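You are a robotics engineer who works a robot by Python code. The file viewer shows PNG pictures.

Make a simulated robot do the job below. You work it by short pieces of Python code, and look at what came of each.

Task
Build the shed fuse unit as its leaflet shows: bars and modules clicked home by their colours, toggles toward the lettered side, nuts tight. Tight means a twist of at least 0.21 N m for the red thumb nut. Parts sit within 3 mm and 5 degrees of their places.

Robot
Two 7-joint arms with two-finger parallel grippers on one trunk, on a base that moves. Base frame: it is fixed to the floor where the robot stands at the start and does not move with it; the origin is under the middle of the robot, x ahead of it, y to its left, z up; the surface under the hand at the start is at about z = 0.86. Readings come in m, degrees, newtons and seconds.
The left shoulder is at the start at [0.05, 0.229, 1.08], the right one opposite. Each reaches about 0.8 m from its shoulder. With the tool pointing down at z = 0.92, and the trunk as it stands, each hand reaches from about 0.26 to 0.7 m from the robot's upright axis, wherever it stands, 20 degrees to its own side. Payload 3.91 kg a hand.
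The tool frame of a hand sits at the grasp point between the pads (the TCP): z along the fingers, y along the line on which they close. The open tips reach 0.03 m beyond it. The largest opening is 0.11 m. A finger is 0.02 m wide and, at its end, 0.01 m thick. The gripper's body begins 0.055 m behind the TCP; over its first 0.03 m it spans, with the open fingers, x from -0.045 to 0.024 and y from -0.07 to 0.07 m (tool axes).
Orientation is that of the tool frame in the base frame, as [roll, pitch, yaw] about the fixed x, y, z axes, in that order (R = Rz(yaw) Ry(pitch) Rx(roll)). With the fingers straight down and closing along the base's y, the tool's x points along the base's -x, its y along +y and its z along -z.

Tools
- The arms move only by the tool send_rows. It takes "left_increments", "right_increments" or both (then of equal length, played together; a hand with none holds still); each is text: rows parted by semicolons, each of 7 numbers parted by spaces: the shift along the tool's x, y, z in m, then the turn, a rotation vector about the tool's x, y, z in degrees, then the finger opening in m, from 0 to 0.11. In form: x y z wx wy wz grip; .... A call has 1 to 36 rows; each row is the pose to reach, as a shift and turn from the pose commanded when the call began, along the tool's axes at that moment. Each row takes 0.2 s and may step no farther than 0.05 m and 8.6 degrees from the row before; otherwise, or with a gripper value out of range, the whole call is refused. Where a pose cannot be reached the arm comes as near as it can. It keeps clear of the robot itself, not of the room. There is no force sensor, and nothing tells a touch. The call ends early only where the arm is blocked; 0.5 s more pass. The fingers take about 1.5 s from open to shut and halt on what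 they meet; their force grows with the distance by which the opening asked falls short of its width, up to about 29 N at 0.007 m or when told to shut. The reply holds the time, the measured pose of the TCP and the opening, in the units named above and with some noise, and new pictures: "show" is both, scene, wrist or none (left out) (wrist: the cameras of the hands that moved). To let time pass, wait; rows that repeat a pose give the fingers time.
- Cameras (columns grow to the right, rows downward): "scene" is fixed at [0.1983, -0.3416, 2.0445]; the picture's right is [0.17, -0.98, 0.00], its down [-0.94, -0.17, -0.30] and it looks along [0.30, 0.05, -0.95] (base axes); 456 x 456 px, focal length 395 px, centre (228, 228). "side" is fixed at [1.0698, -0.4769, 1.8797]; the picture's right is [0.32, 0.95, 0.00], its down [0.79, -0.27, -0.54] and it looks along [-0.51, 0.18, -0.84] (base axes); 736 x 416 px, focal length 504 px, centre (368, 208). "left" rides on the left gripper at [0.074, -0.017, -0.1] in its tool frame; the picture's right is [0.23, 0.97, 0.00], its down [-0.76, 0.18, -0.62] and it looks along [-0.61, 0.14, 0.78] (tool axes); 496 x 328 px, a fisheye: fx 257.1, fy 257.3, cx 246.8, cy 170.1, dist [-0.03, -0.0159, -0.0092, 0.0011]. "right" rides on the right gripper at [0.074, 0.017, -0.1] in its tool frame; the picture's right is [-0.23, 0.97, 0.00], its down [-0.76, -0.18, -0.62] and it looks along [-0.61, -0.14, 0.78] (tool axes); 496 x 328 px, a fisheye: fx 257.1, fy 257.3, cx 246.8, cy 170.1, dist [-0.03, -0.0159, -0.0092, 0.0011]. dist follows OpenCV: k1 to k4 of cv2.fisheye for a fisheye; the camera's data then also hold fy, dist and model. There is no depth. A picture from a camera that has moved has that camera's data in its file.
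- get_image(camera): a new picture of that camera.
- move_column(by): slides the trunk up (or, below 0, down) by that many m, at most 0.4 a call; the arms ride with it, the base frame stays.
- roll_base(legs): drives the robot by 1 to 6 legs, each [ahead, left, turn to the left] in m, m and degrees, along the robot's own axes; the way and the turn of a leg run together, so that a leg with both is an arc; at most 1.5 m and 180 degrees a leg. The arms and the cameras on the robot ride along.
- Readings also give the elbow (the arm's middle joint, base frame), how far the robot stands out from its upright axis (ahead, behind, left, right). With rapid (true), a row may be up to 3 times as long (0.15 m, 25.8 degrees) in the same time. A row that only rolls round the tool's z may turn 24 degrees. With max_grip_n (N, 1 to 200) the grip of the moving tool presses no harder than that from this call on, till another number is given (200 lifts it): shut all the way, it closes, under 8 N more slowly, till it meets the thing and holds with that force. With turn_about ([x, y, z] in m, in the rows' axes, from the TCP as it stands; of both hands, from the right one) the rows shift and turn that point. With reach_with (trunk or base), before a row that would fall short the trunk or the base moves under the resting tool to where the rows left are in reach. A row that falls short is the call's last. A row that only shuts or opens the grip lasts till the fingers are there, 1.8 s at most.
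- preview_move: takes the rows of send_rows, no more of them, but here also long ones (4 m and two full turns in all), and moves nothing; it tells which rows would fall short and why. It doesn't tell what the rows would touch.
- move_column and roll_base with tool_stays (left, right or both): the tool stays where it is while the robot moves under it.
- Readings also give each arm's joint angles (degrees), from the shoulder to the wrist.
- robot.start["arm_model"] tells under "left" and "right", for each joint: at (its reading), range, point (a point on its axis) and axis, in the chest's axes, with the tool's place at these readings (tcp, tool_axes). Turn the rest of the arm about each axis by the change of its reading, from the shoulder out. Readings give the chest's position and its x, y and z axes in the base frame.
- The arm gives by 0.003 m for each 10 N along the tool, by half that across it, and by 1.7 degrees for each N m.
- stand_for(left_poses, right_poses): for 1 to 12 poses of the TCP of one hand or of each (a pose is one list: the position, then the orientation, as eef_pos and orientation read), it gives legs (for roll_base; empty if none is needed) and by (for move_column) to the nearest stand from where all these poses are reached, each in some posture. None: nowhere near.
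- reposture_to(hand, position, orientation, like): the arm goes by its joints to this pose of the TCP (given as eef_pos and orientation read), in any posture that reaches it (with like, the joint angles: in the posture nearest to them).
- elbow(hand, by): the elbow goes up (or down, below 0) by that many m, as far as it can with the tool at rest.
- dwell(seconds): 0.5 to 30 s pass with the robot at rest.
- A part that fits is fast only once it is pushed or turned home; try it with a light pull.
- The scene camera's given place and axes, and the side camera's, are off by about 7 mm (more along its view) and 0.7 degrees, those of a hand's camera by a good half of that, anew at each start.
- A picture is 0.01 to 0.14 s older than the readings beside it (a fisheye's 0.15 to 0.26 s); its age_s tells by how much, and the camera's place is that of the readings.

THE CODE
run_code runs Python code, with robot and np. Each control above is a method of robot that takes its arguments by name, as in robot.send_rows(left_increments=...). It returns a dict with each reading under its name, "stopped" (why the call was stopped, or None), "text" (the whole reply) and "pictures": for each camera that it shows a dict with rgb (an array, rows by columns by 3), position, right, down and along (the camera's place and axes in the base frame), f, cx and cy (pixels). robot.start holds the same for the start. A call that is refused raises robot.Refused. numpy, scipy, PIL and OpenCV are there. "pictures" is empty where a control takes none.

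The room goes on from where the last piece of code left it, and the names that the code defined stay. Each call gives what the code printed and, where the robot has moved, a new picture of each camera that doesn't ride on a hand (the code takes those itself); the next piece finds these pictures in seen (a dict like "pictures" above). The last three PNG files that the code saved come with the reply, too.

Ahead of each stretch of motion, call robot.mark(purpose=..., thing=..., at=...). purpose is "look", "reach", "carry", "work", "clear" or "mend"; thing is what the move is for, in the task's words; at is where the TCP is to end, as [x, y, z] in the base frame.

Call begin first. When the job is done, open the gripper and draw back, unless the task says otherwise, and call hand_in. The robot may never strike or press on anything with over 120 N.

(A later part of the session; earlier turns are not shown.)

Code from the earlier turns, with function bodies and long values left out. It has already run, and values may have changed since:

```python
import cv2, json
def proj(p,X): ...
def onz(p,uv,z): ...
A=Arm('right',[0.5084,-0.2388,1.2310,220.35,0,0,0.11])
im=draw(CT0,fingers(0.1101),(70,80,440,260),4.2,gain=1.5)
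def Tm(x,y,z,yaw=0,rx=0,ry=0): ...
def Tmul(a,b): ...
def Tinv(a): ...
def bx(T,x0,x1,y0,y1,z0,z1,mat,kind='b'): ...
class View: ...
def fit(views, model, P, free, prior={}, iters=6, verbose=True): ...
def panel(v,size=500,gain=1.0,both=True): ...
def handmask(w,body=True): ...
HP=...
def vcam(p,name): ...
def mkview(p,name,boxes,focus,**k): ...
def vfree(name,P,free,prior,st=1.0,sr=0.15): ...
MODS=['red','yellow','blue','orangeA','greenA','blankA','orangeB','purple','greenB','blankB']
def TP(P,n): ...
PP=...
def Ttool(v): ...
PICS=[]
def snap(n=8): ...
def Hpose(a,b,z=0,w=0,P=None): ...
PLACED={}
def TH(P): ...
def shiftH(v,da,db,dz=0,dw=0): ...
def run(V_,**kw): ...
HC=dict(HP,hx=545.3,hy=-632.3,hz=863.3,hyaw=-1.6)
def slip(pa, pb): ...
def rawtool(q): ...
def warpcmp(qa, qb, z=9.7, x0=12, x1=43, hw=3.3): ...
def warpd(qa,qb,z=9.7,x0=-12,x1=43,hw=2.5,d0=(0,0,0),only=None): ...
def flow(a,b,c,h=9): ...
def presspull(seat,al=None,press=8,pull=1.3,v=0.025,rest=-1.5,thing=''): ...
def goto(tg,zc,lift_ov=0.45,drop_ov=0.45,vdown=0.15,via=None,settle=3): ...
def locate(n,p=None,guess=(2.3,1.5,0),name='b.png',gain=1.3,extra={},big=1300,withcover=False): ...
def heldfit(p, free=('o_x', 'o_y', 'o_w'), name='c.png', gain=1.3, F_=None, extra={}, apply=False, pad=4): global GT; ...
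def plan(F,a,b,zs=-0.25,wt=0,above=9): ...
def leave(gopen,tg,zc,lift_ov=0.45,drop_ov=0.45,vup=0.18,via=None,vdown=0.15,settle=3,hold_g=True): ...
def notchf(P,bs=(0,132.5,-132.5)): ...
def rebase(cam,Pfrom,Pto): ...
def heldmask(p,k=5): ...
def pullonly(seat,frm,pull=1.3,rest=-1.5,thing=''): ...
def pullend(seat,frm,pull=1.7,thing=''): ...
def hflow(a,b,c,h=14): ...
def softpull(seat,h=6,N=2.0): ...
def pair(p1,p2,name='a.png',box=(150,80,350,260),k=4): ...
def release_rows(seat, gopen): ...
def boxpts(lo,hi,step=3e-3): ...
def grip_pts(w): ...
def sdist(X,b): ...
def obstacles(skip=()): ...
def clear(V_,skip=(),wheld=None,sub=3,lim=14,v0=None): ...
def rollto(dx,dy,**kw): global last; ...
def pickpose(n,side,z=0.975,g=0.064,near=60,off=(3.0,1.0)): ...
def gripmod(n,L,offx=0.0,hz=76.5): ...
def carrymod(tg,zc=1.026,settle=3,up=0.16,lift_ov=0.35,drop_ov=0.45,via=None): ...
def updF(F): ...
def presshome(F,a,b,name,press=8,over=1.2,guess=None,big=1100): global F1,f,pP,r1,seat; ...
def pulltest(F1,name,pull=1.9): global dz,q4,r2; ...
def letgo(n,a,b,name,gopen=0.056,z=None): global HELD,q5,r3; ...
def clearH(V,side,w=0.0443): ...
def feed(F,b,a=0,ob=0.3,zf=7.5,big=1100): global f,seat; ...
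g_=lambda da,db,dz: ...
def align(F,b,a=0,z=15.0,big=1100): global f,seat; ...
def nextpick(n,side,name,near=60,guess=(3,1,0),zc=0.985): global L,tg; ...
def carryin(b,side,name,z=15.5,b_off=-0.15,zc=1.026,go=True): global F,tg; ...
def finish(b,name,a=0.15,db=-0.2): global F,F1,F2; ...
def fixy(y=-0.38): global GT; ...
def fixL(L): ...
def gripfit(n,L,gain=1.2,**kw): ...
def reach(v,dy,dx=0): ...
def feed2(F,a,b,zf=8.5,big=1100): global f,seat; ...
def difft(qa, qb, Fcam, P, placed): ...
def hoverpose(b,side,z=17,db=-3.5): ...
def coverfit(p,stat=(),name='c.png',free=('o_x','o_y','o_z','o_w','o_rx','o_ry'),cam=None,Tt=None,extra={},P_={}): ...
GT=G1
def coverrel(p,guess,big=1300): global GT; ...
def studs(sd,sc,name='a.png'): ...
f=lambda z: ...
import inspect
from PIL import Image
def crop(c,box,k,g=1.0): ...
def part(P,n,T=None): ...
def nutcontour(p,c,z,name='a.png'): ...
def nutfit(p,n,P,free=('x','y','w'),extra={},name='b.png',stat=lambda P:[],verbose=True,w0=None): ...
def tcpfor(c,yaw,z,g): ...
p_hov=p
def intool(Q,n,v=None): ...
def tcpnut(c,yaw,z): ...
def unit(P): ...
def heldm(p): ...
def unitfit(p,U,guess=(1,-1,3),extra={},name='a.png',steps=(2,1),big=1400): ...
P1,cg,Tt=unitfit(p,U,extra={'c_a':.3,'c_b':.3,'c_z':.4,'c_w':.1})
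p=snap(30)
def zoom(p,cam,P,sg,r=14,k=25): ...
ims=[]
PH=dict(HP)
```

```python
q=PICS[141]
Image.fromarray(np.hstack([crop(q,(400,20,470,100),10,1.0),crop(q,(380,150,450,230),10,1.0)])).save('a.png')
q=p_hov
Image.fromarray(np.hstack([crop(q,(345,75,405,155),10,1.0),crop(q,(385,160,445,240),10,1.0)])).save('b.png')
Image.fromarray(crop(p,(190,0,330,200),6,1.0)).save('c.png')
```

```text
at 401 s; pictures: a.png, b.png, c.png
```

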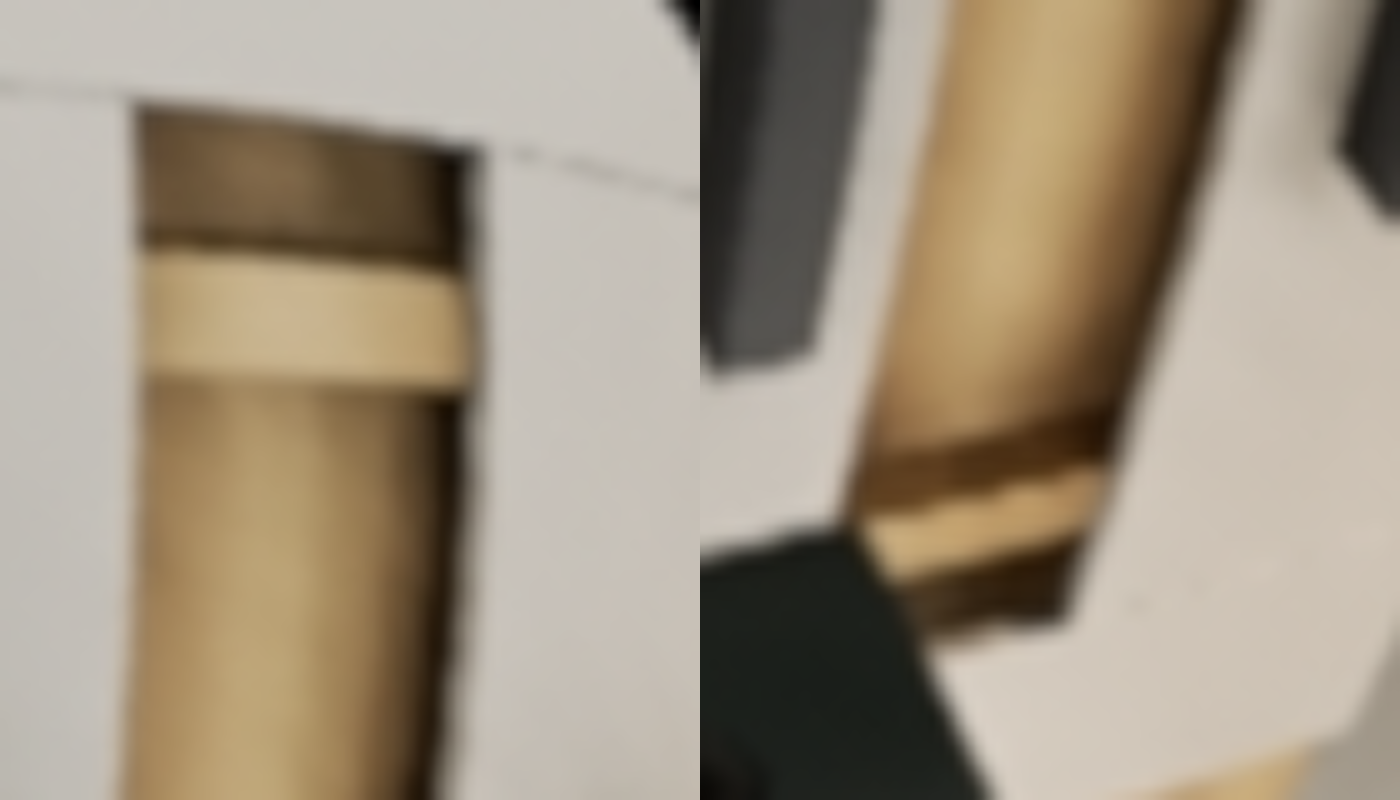

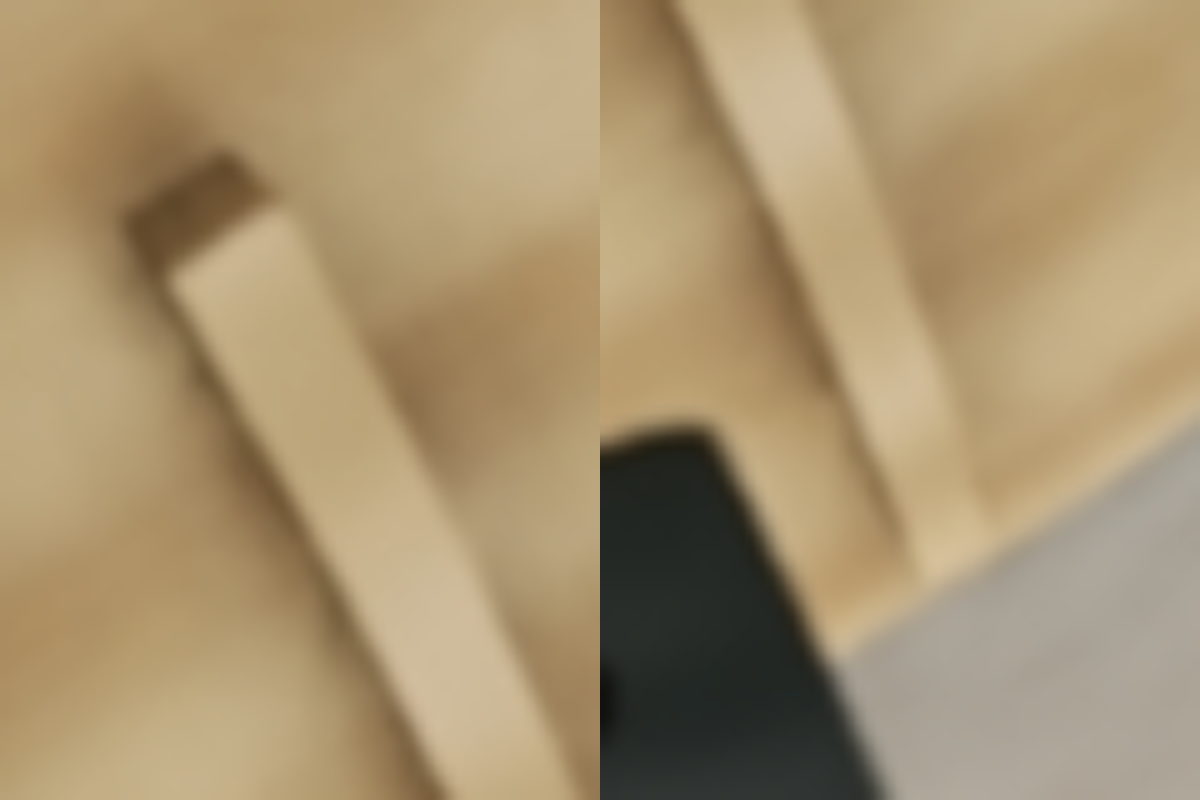

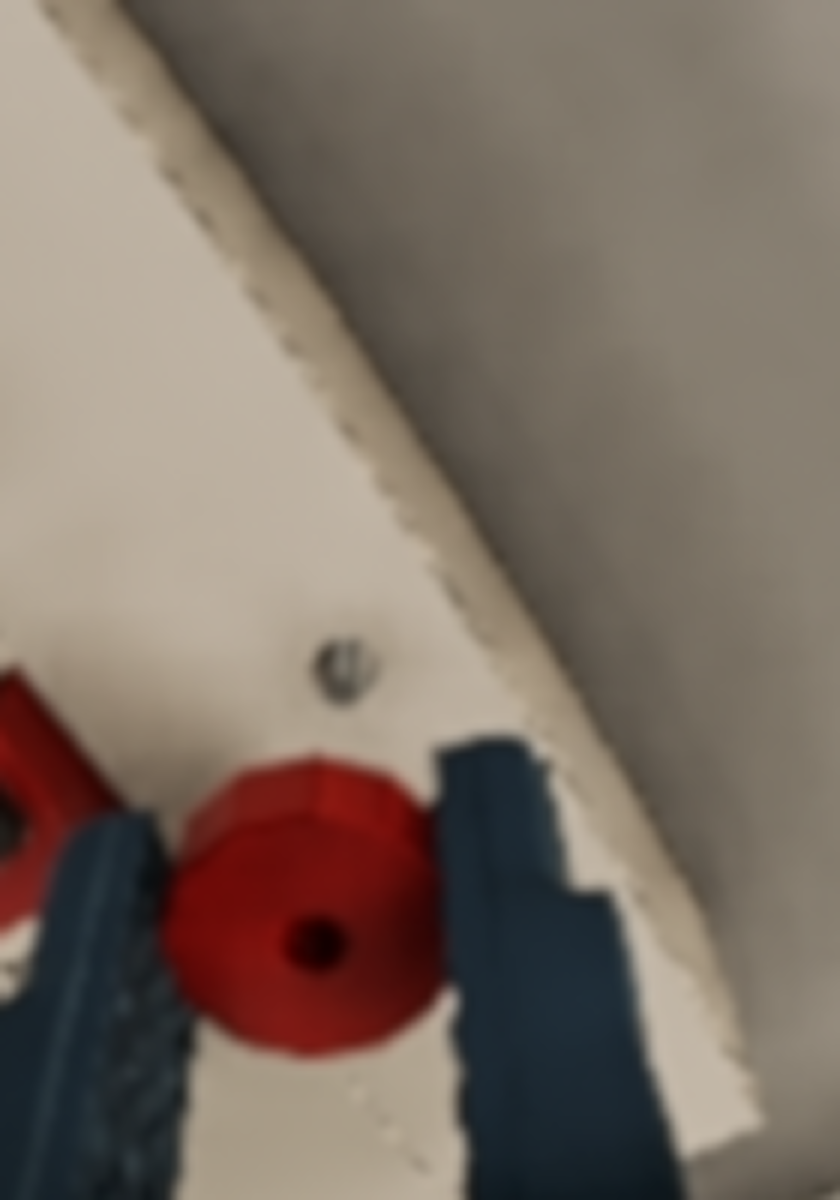

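```python
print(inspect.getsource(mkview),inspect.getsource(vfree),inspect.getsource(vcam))
import time
t0=time.time()
q=PICS[153]; P={k:x for k,x in P1.items() if not k.startswith('v_')}
def unit2(P):
    b=[]
    for n,(a,b_,z,w) in PLACED.items():
        if n in MODS: b+=[x for x in part(P,n,Hpose(a,b_,z,w,P))[3:]]
    b+=part(P,'cover',Hpose(P['c_a'],P['c_b'],P['c_z'],P['c_w'],P))
    b.append(bx(TH(P),-P['wa'],P['wa'],-P['wb'],P['wb'],-4,P['wh'],'wall'))
    return b
q0=dict(q,position=q['position']+np.array([2,-1,10.5])*1e-3); p0=dict(p,position=cg['position'],right=cg['right'],down=cg['down'],along=cg['along'])
v1=mkview(q0,'a',None,unit2(P),hide=handmask(q['w']),hp=2.5,pad=5); v2=mkview(p0,'b',None,unit2(P),hide=heldm(p),hp=2.5,pad=5)
free={}; prior={}; vfree('a',P,free,prior,5,0.5); vfree('b',P,free,prior,5,0.5)
P=fit([v1],unit2,P,{k:x for k,x in free.items() if k[2]=='a'},prior,iters=6)
ex={'c_a':.3,'c_b':.3,'c_z':.4,'c_w':.1,'cA':.3,'cB':.3,'ha':.3,'hw':.3,'hl':.3,'hh':.4,'cwa':.3}
PJ=fit([v1,v2],unit2,P,free|ex,prior,iters=8); print(time.time()-t0)
Image.fromarray(panel(v1,1300,1.0,both=False)[:800]).save('a.png')
```

```text
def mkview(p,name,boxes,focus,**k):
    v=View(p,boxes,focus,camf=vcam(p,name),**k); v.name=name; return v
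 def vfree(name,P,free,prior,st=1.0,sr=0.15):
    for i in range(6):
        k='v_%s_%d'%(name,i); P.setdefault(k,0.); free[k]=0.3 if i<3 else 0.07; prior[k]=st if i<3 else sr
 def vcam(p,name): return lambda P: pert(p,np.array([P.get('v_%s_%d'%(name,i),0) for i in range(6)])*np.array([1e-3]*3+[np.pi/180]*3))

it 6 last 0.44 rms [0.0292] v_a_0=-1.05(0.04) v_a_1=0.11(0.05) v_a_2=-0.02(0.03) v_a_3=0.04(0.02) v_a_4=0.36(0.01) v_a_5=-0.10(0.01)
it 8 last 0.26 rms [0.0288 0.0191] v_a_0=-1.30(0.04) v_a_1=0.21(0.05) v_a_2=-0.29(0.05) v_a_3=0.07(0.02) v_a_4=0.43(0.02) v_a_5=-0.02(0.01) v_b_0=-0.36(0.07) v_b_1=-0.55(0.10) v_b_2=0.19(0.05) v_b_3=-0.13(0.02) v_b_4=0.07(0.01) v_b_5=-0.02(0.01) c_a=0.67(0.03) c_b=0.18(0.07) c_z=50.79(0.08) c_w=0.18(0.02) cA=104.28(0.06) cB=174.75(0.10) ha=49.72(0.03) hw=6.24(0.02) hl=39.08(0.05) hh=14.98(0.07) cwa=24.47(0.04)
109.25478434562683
at 401 s; pictures: a.png
```

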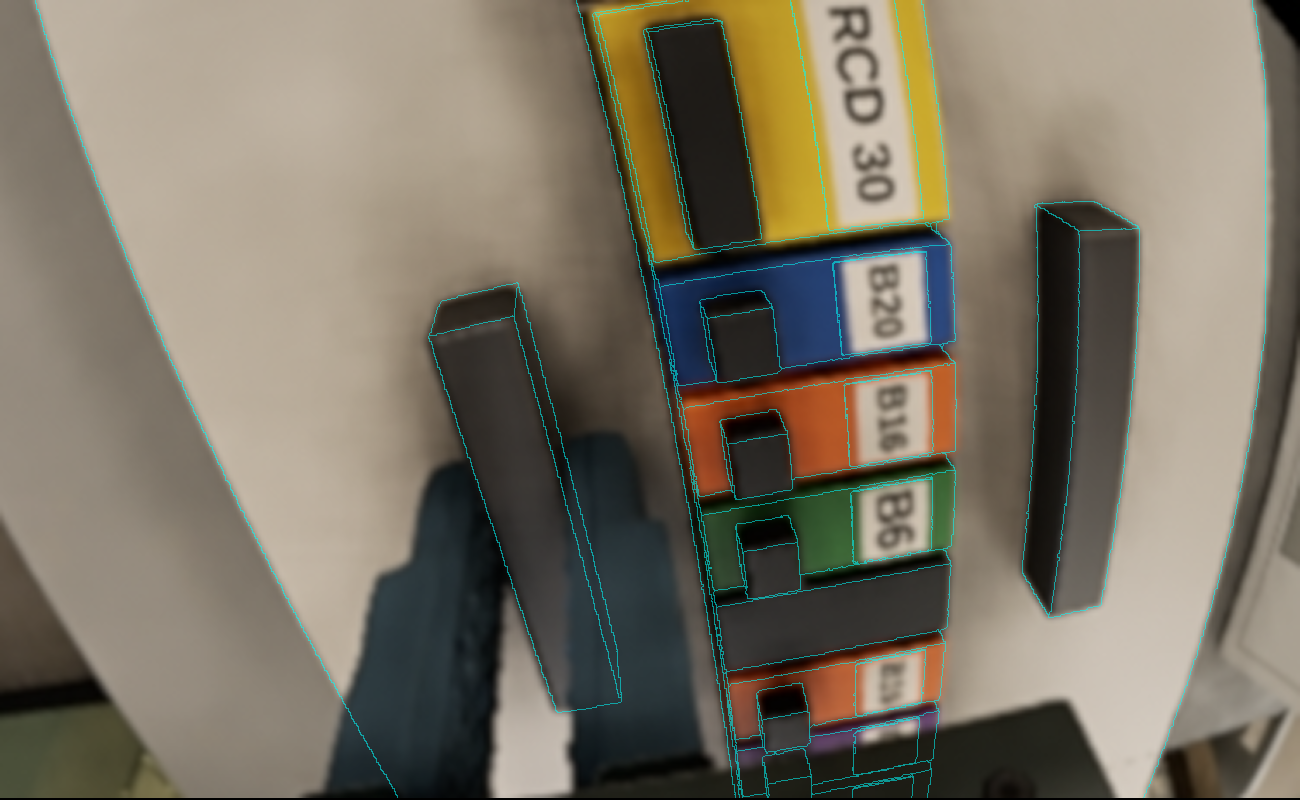

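```python
t0=time.time()
qa,qb=PICS[155],PICS[156]
print(onz(qa,np.array([345+17.5,75+27.5]),0.876)*1e3,onz(qa,np.array([345+28,75+20]),0.876)*1e3)
S=dict(PP,st_x=0.,st_y=0.,st_h=12.,st_w=6.,st_yaw=-2.1)
a_=(onz(qa,np.array([345+17.,75+27.5]),0.876)+onz(qa,np.array([345+28,75+20]),0.876))/2*1e3; S['st_x'],S['st_y']=a_[0],a_[1]
def strip(P): return [bx(Tm(P['st_x']/1e3,P['st_y']/1e3,.864,P['st_yaw']),0,170,-P['st_w'],P['st_w'],0,P['st_h'],'strip')]
for q in(qa,qb):
    v=View(q,None,[bx(Tm(S['st_x']/1e3,S['st_y']/1e3,.864,S['st_yaw']),0,70,-6,6,0,12,'strip')],hide=handmask(q['w']),hp=2.5,pad=4)
    S1=fit([v],strip,S,{'st_x':.3,'st_y':.3,'st_h':.4,'st_w':.3,'st_yaw':.3},iters=10)
    if q is qa: im=[panel(v,600,1.0)]
    else: im.append(panel(v,600,1.0))
Image.fromarray(np.hstack(im)).save('a.png'); print(time.time()-t0)
```

```text
[587.1442 212.494  876.    ] [587.2999 223.075  876.    ]
it 3 last 0.07 rms [0.0136] st_x=586.73(0.21) st_y=217.14(0.09) st_h=11.39(0.33) st_w=6.01(0.06) st_yaw=-1.96(0.11)
it 5 last 0.04 rms [0.0137] st_x=587.43(0.18) st_y=217.05(0.08) st_h=11.28(0.21) st_w=6.00(0.05) st_yaw=-1.82(0.11)
1.207693099975586
at 401 s; pictures: a.png
```

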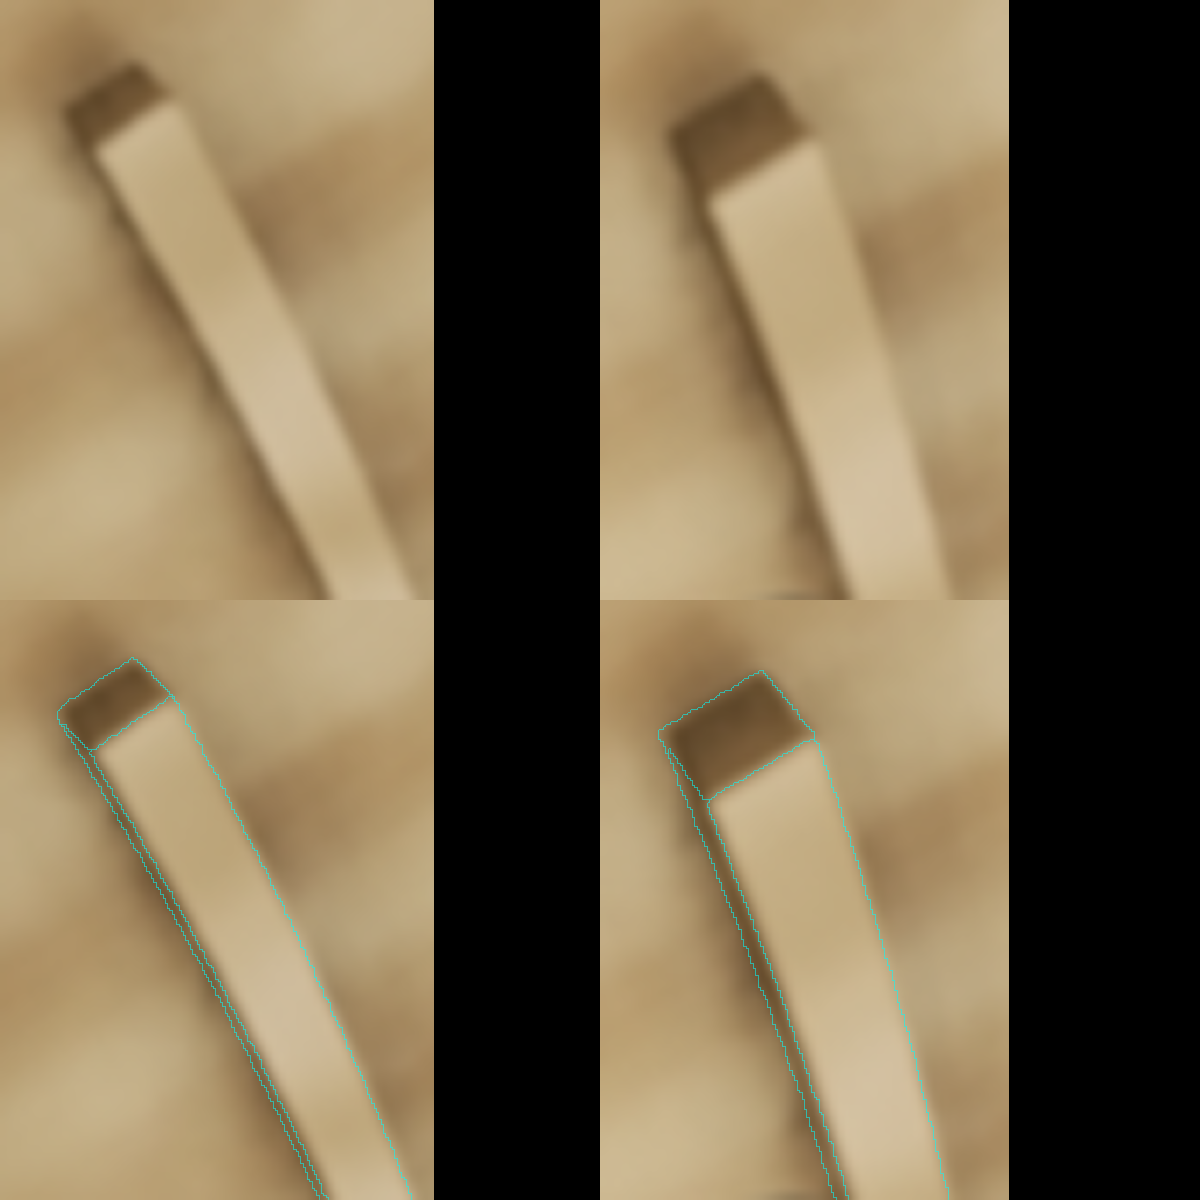

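```python
U={k:x for k,x in PJ.items() if not k.startswith('v_')}; U['sh']=62.; PP.update({k:PJ[k] for k in('cA','cB','ha','hw','hl','hh','cwa')}); HP['sh']=62.
P1,cg,Tt=unitfit(p,U,guess=(-1.5,-1,2),steps=(1,))
def nutH(P,Tt): return Tmul(Tmul(Tinv(TH(P)),Tt),GT)[1]*1e3
n0=nutH(P1,Tt); ST=np.array([0.1,157.8])
tg=shiftH(A.v,ST[0]-n0[0],ST[1]-n0[1],69-n0[2]); print(np.round(tg,4))
V=A.traj([(tg,0.1)]); V=np.vstack([V]+[V[-1]]*3); clear(V,wheld=0.028)
robot.mark(purpose='carry',thing='red thumb nut',at=list(np.round([tg[0],tg[1],0.956],4)))
r=run(V); p=snap(12)
P1,cg,Tt=unitfit(p,U,guess=(-1.5,-1,2),steps=(1,)); n1=nutH(P1,Tt)
```

```text
it 8 last 0.19 rms [0.0192] v_h_0=-0.60(0.06) v_h_1=-0.86(0.09) v_h_2=0.03(0.05) v_h_3=-0.20(0.02) v_h_4=0.04(0.01) v_h_5=-0.47(0.01)
tool - cmd mm [-2.01 -1.27  1.75] deg [-0.33 -0.02  0.39]
nut in housing [ -2.98 156.96 102.26]
[  0.5504  -0.4708   0.9657 160.       0.       0.       0.02  ]
H:stud1/held 7.0@4.0; H:stud1/finger 10.4@4.0
t 402.3 cmd [  0.5504  -0.4708   0.9657 160.       0.       0.       0.02  ] err mm [1.2 0.4 3.9] deg [-0.15  0.16  0.2 ] w 0.027 
   q [100.8, 125.1, -100.6, 106.1, -96.6, 90.4, -138.3] elb [0.2678, -0.5627, 1.1593] chest z 1.1936
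it 8 last 0.23 rms [0.0176] v_h_0=-0.08(0.06) v_h_1=-0.09(0.08) v_h_2=-0.54(0.05) v_h_3=0.12(0.02) v_h_4=0.05(0.02) v_h_5=-0.62(0.01)
tool - cmd mm [-1.96 -0.61  2.2 ] deg [-0.21  0.3   0.52]
nut in housing [ -0.05 158.5   69.44]
at 402 s; pictures: scene, side, a.png
```

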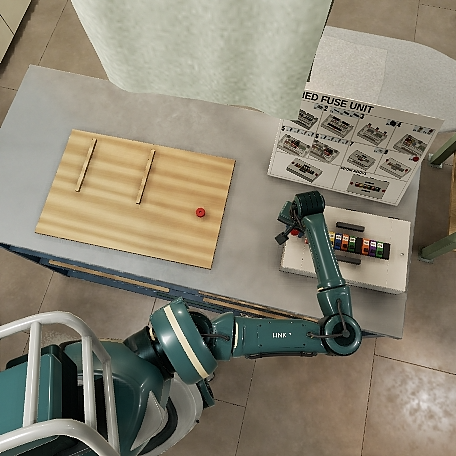

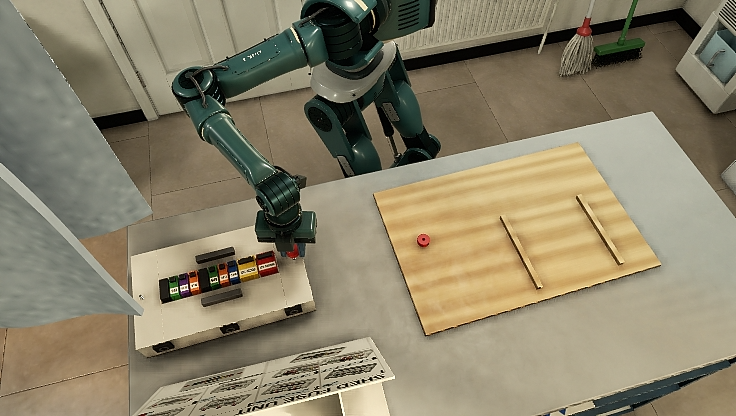

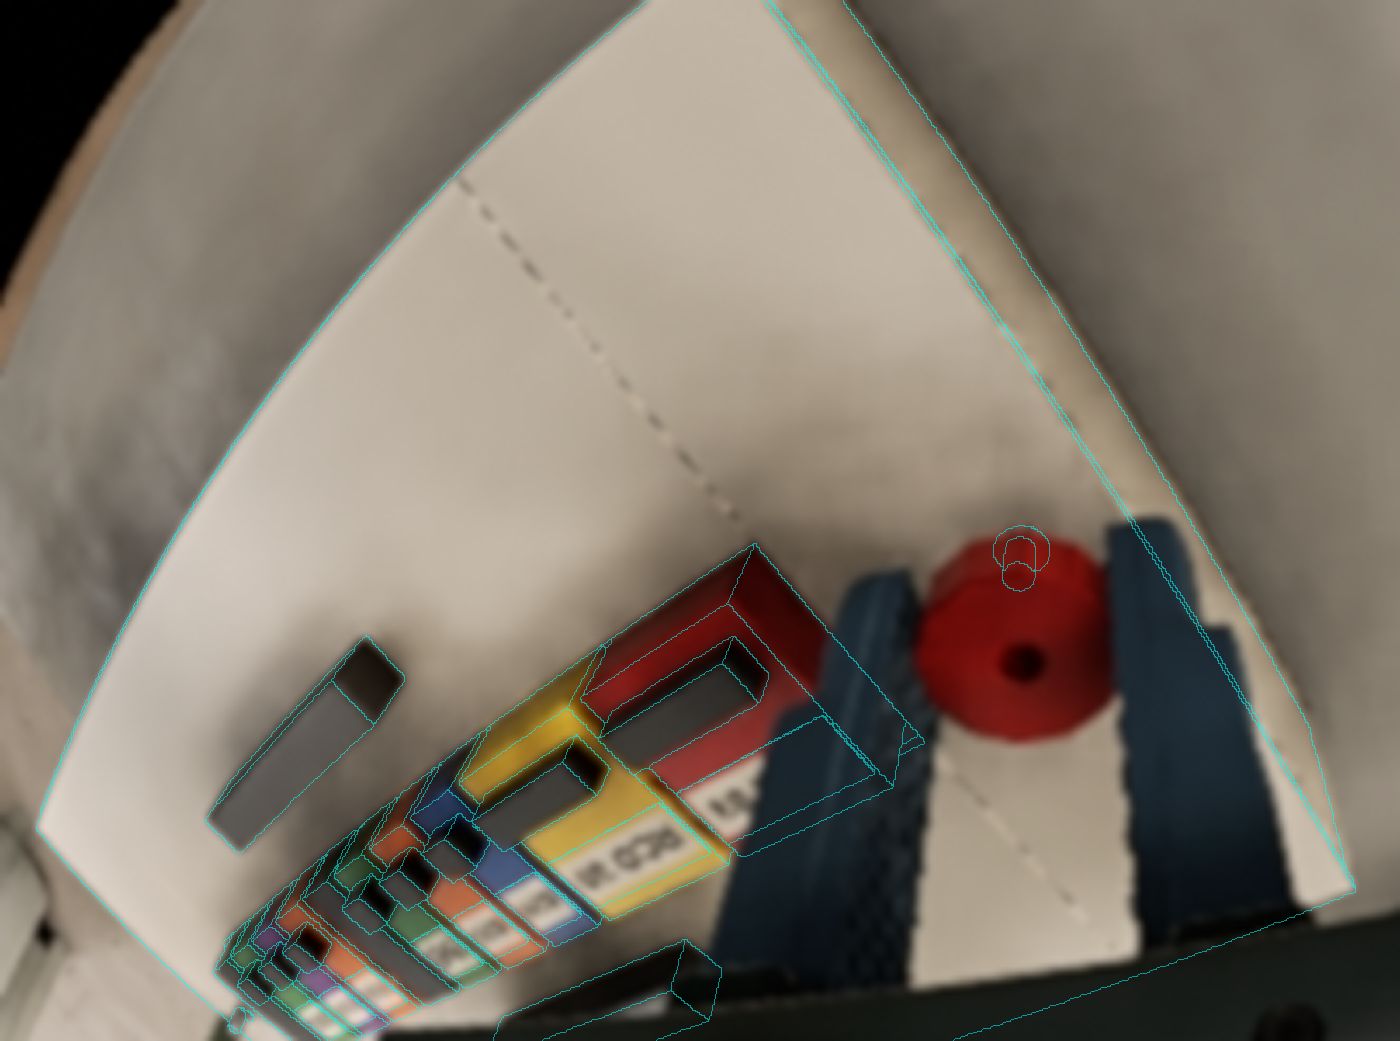

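```python
vref=shiftH(A.v,ST[0]-n1[0],(ST[1]-n1[1])*0.9,0); zref=n1[2]
def nz(z,yaw=None,g=None):
    v=vref.copy(); v[2]+=(z-zref)/1e3
    if yaw is not None: v[3]=yaw
    if g is not None: v[6]=g
    return v
V=np.vstack([nz(66),nz(62.5),nz(59.5),nz(57.5),nz(57.5),nz(57.5)])
r=run(V); p=snap(12)
P1,cg,Tt=unitfit(p,U,guess=(-2,-.6,4),steps=(1,)); n2=nutH(P1,Tt)
pair(PICS[-2],p,'b.png',box=(200,110,290,190),k=7)
```

```text
t 403.6 cmd [  0.5505  -0.4715   0.9538 160.       0.       0.       0.02  ] err mm [1.7 0.4 0.8] deg [-0.19  0.07  0.2 ] w 0.0269 
   q [100.6, 125.0, -102.8, 105.5, -97.1, 87.9, -138.5] elb [0.2678, -0.5627, 1.1593] chest z 1.1936
it 8 last 0.47 rms [0.0175] v_h_0=-0.13(0.07) v_h_1=-0.01(0.08) v_h_2=1.59(0.05) v_h_3=0.24(0.03) v_h_4=-0.02(0.02) v_h_5=-0.60(0.02)
tool - cmd mm [-1.61 -1.07  2.43] deg [-0.19  0.42  0.45]
nut in housing [  0.38 157.44  57.72]
at 404 s; pictures: scene, side, a.png, b.png
```

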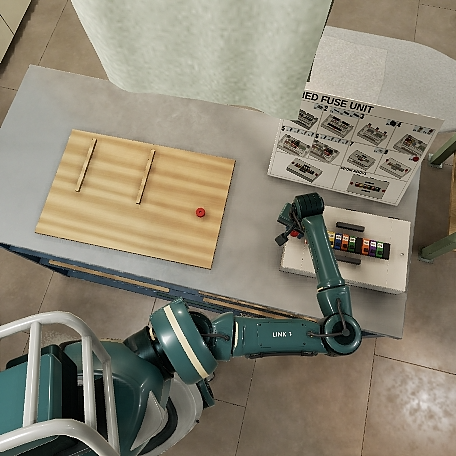

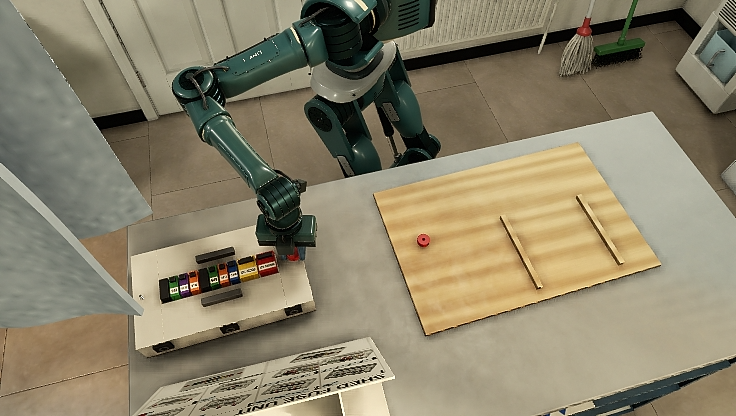

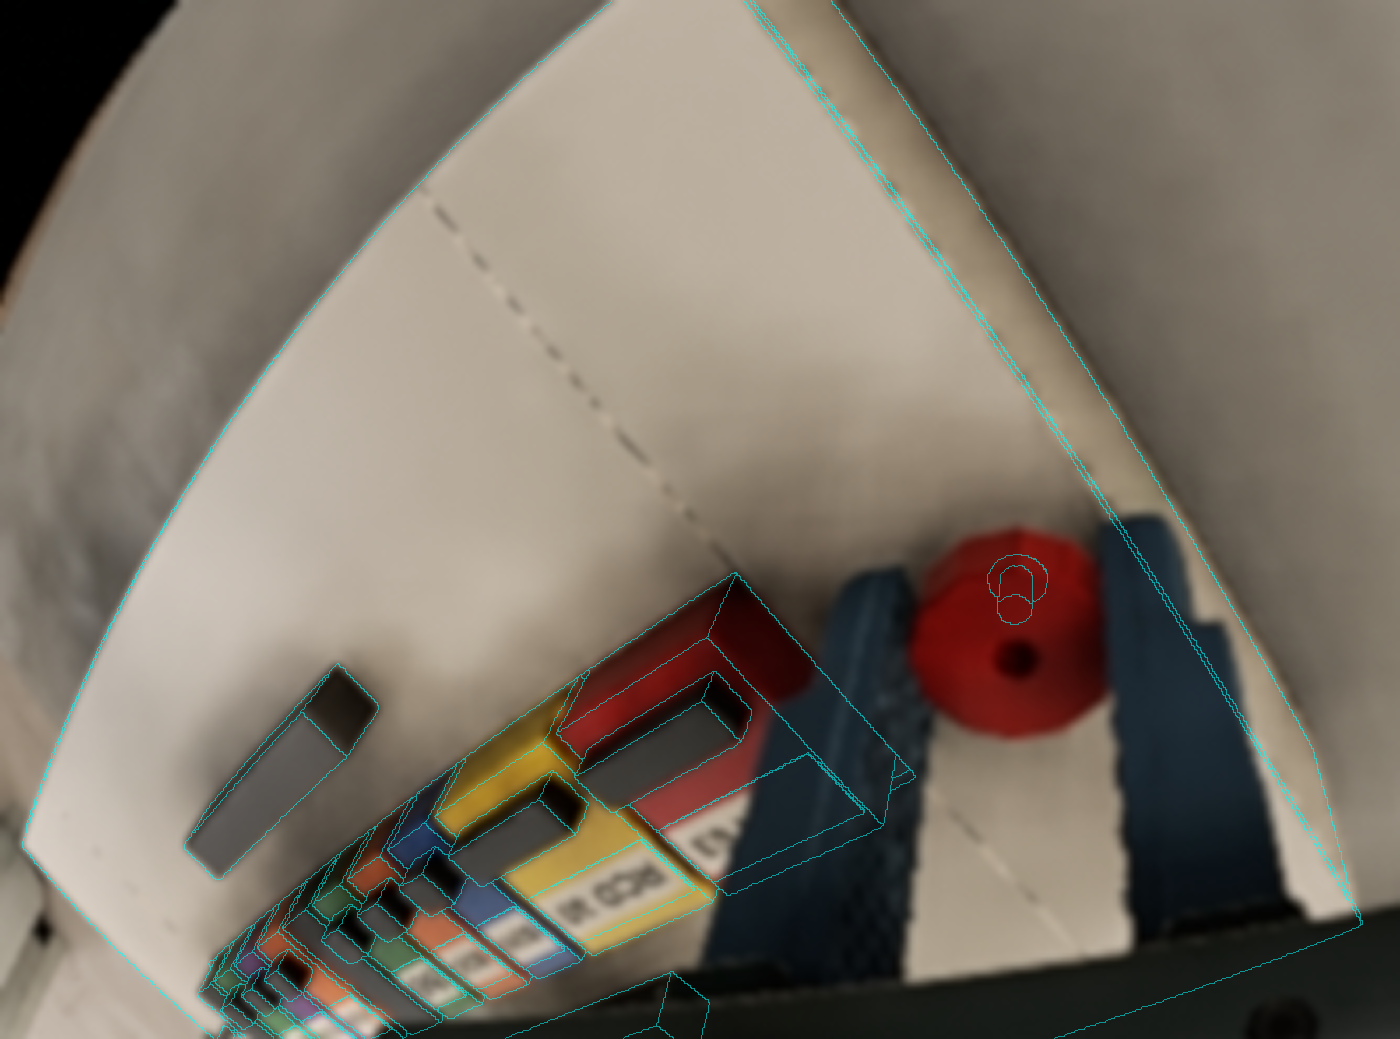

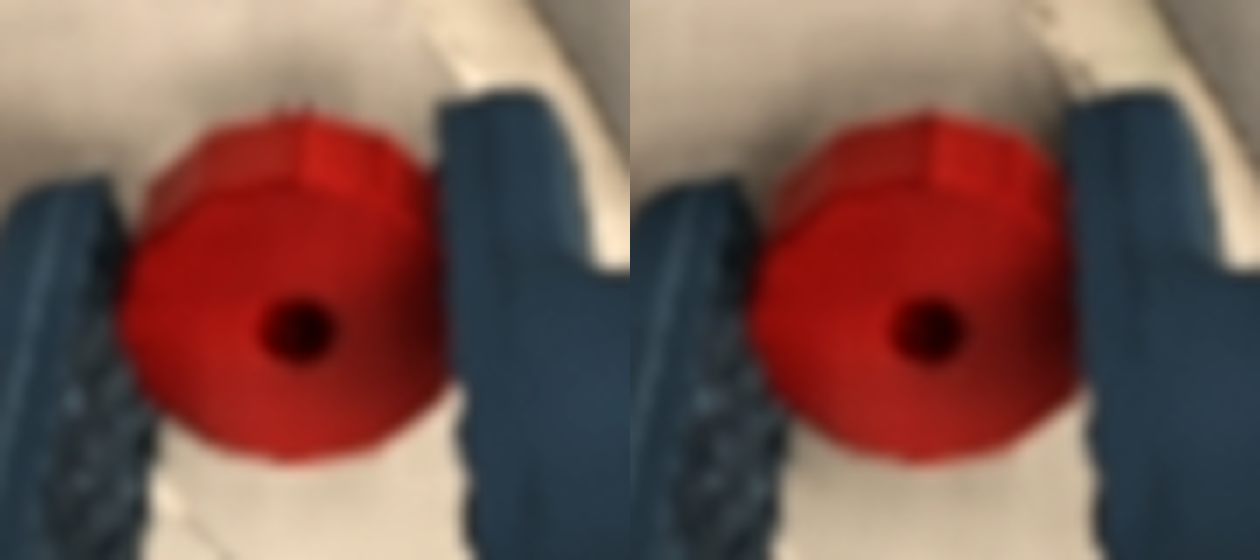

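```python
robot.mark(purpose='work',thing='red thumb nut',at=list(np.round(nz(54)[:3],4)))
V=np.vstack([nz(55.5),nz(54.0),nz(54.0),nz(54.0)])
r=run(V); p=snap(12)
P1,cg,Tt=unitfit(p,U,guess=(-2,-.8,4),steps=(1,)); n3=nutH(P1,Tt)
pair(PICS[-2],p,'b.png',box=(200,110,290,190),k=7)
def nutin(p,G=None,free=('x','y','z','w'),name='c.png'):
    T=Tmul(Ttool(p['cmd']),GT if G is None else G); w=np.degrees(np.arctan2(T[0][1,0],T[0][0,0]))
    P=dict(PP,nutL_x=T[1][0]*1e3,nutL_y=T[1][1]*1e3,nutL_z=T[1][2]*1e3-PP['bz'],nutL_w=w)
    Q=nutfit(p,'nutL',P,free=free,w0=w,name=name,verbose=False); G2=Tmul(Tinv(Ttool(p['cmd'])),TP(Q,'nutL'))
    print('nut in tool',np.round(G2[1]*1e3,2),'turned in grip',round(Q['nutL_w']-w,1)); return G2
G=nutin(p,free=('x','y','w')); G=nutin(PICS[-3],free=('x','y','w'))
```

```text
t 404.5 cmd [  0.5505  -0.4715   0.9503 160.       0.       0.       0.02  ] err mm [ 1.9 -0.1  4.5] deg [-0.25  0.2   0.2 ] w 0.0267 
   q [100.4, 124.9, -103.1, 105.5, -97.2, 87.6, -138.5] elb [0.268, -0.5659, 1.1601] chest z 1.1936
it 8 last 0.37 rms [0.0179] v_h_0=0.13(0.06) v_h_1=0.65(0.08) v_h_2=0.37(0.05) v_h_3=0.36(0.02) v_h_4=-0.10(0.02) v_h_5=-0.64(0.02)
tool - cmd mm [-1.93 -0.94  3.62] deg [-0.2   0.57  0.44]
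nut in housing [ -0.04 157.54  55.41]
nut in tool [-2.18 -0.77 34.5 ] turned in grip -1.3
nut in tool [-2.46 -0.75 34.5 ] turned in grip 0.1
at 405 s; pictures: scene, side, a.png, b.png, c.png
```

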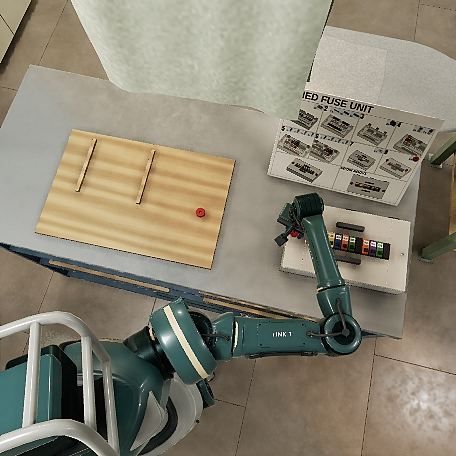

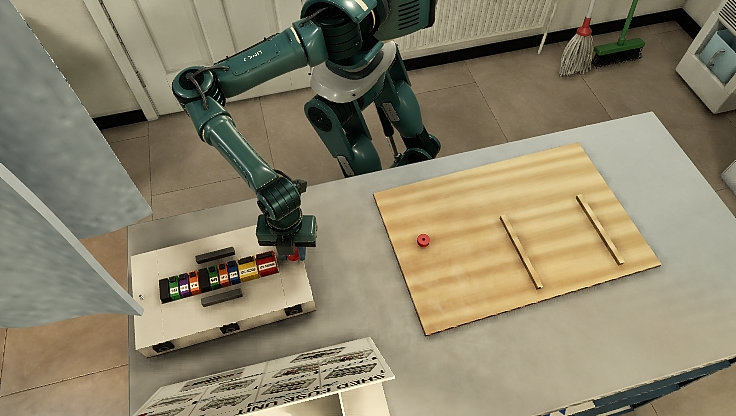

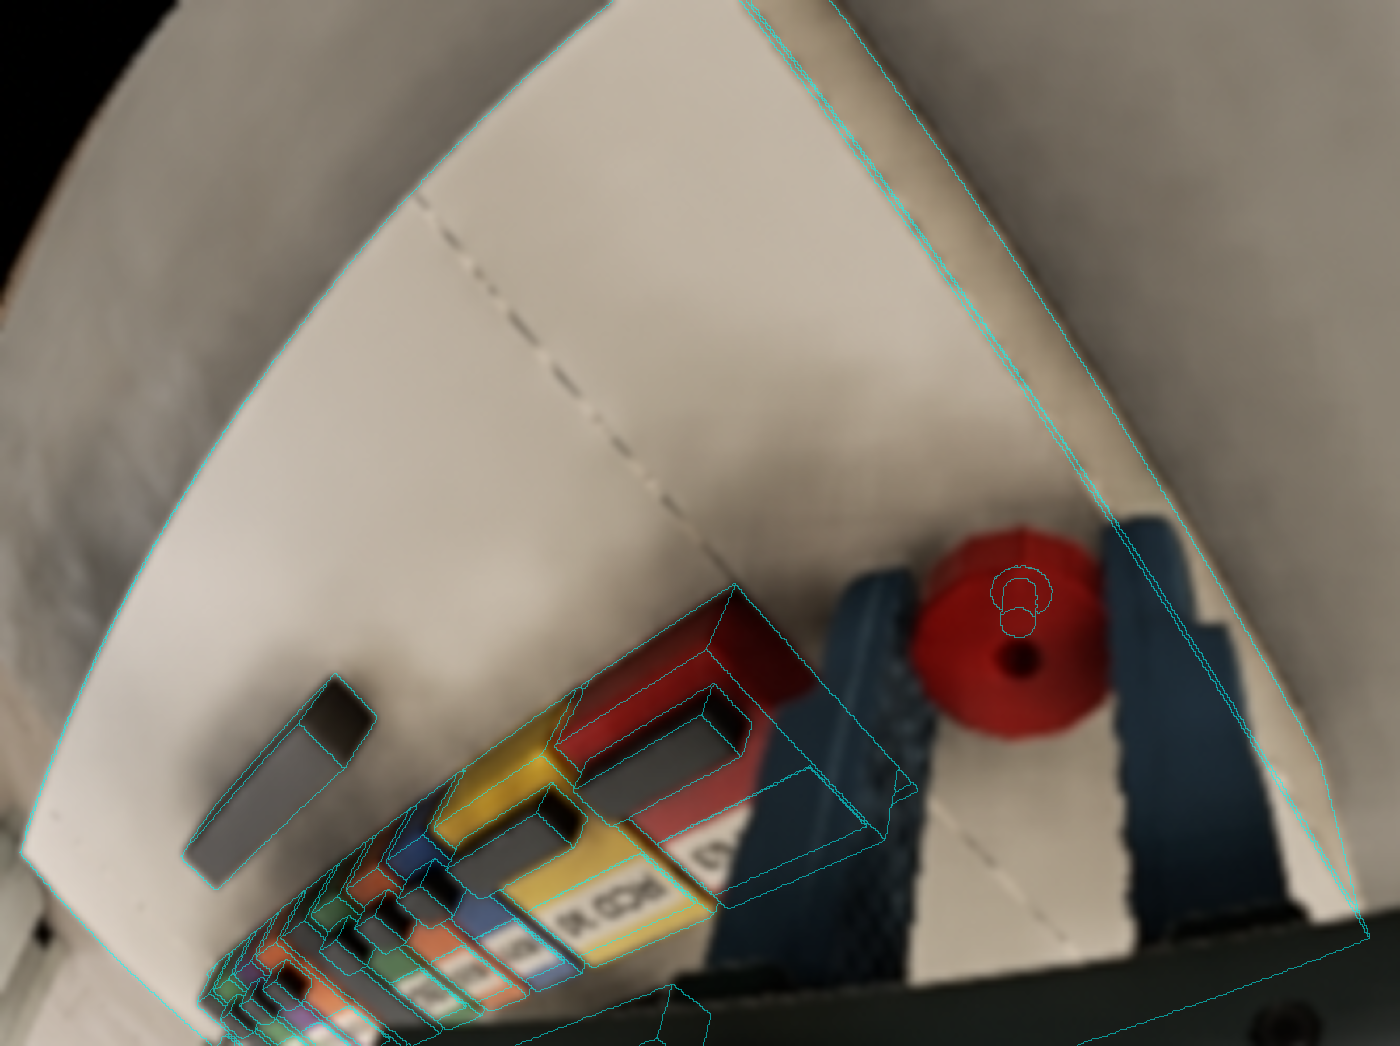

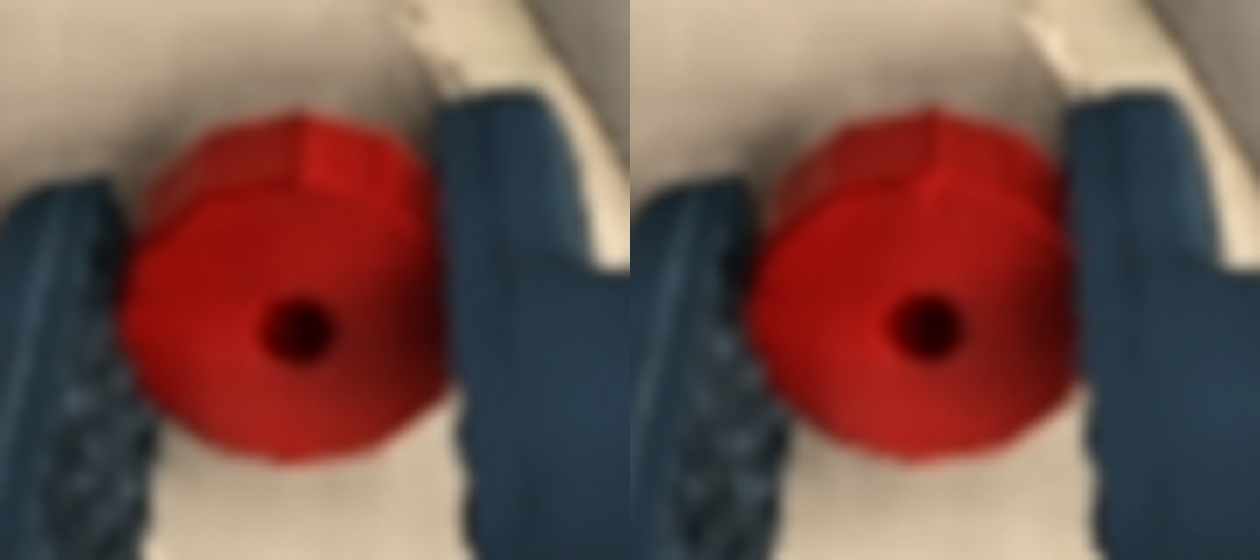

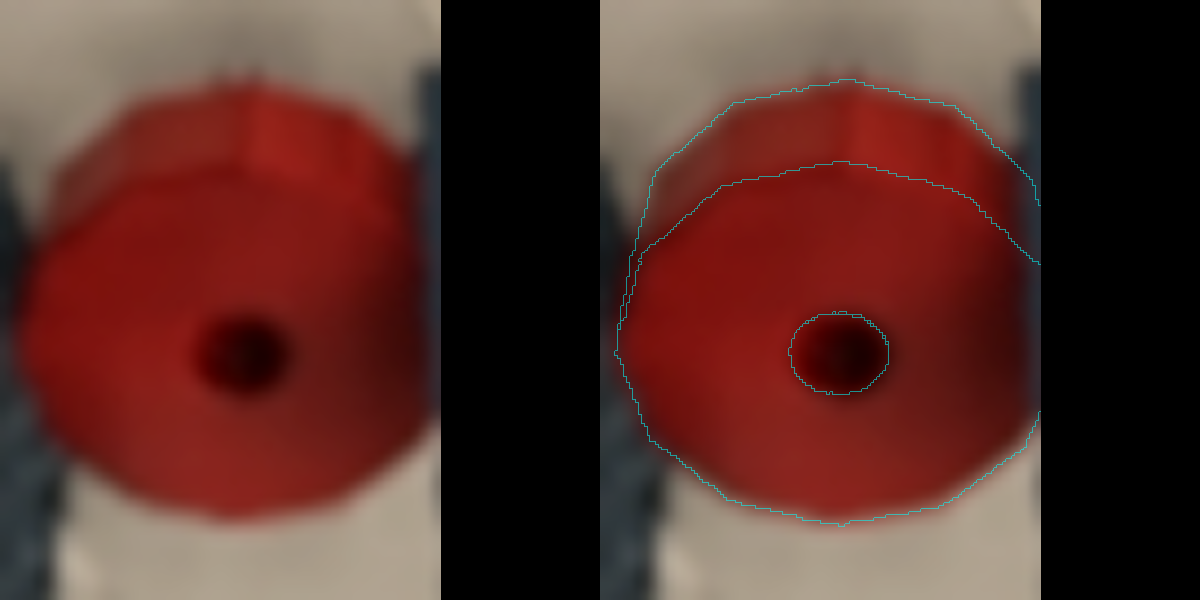

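```python
def turnrows(y1,z=None,step=20.,settle=2):
    y0=A.v[3]; d=y1-y0; n=max(2,int(np.ceil(abs(d)/step+1)))
    w=np.ones(n); w[0]=w[-1]=0.5; w=np.cumsum(w)/w.sum()
    V=np.array([A.W(yaw=y0+d*x) for x in w])
    if z is not None: V[:,2]=z
    return np.vstack([V]+[V[-1]]*settle)
def status(r): print('yaw err',np.round(A.er[2],2),'w',r['right_width'],'j7',r['right_joint angles'][6],r["right joints allow a turn about the tool's z of"])
V=turnrows(70,z=nz(53.5)[2],step=16,settle=3); print(np.round(V[:,3],1))
r=A.send(V,max_grip_n=16); status(r); p=snap(12)
G=nutin(p,free=('x','y','w'))
Image.fromarray(crop(p,(0,0,496,328),2.8,1.1)).save('a.png')
```

```text
[152.5 137.5 122.5 107.5  92.5  77.5  70.   70.   70.   70. ]
t 406.6 cmd [ 0.5505 -0.4715  0.9498 70.      0.      0.      0.02  ] err mm [ 1.8 -0.3  4.6] deg [-0.03  0.22  0.1 ] w 0.0268 
   q [107.3, 125.9, -106.2, 105.2, -100.2, 90.9, -49.2] elb [0.2657, -0.5588, 1.1427] chest z 1.1987
yaw err 0.1 w 0.0268 j7 -49.2 [230.0, -120.0]
nut in tool [-2.   -0.76 34.5 ] turned in grip -1.3
at 407 s; pictures: scene, side, c.png, a.png
```

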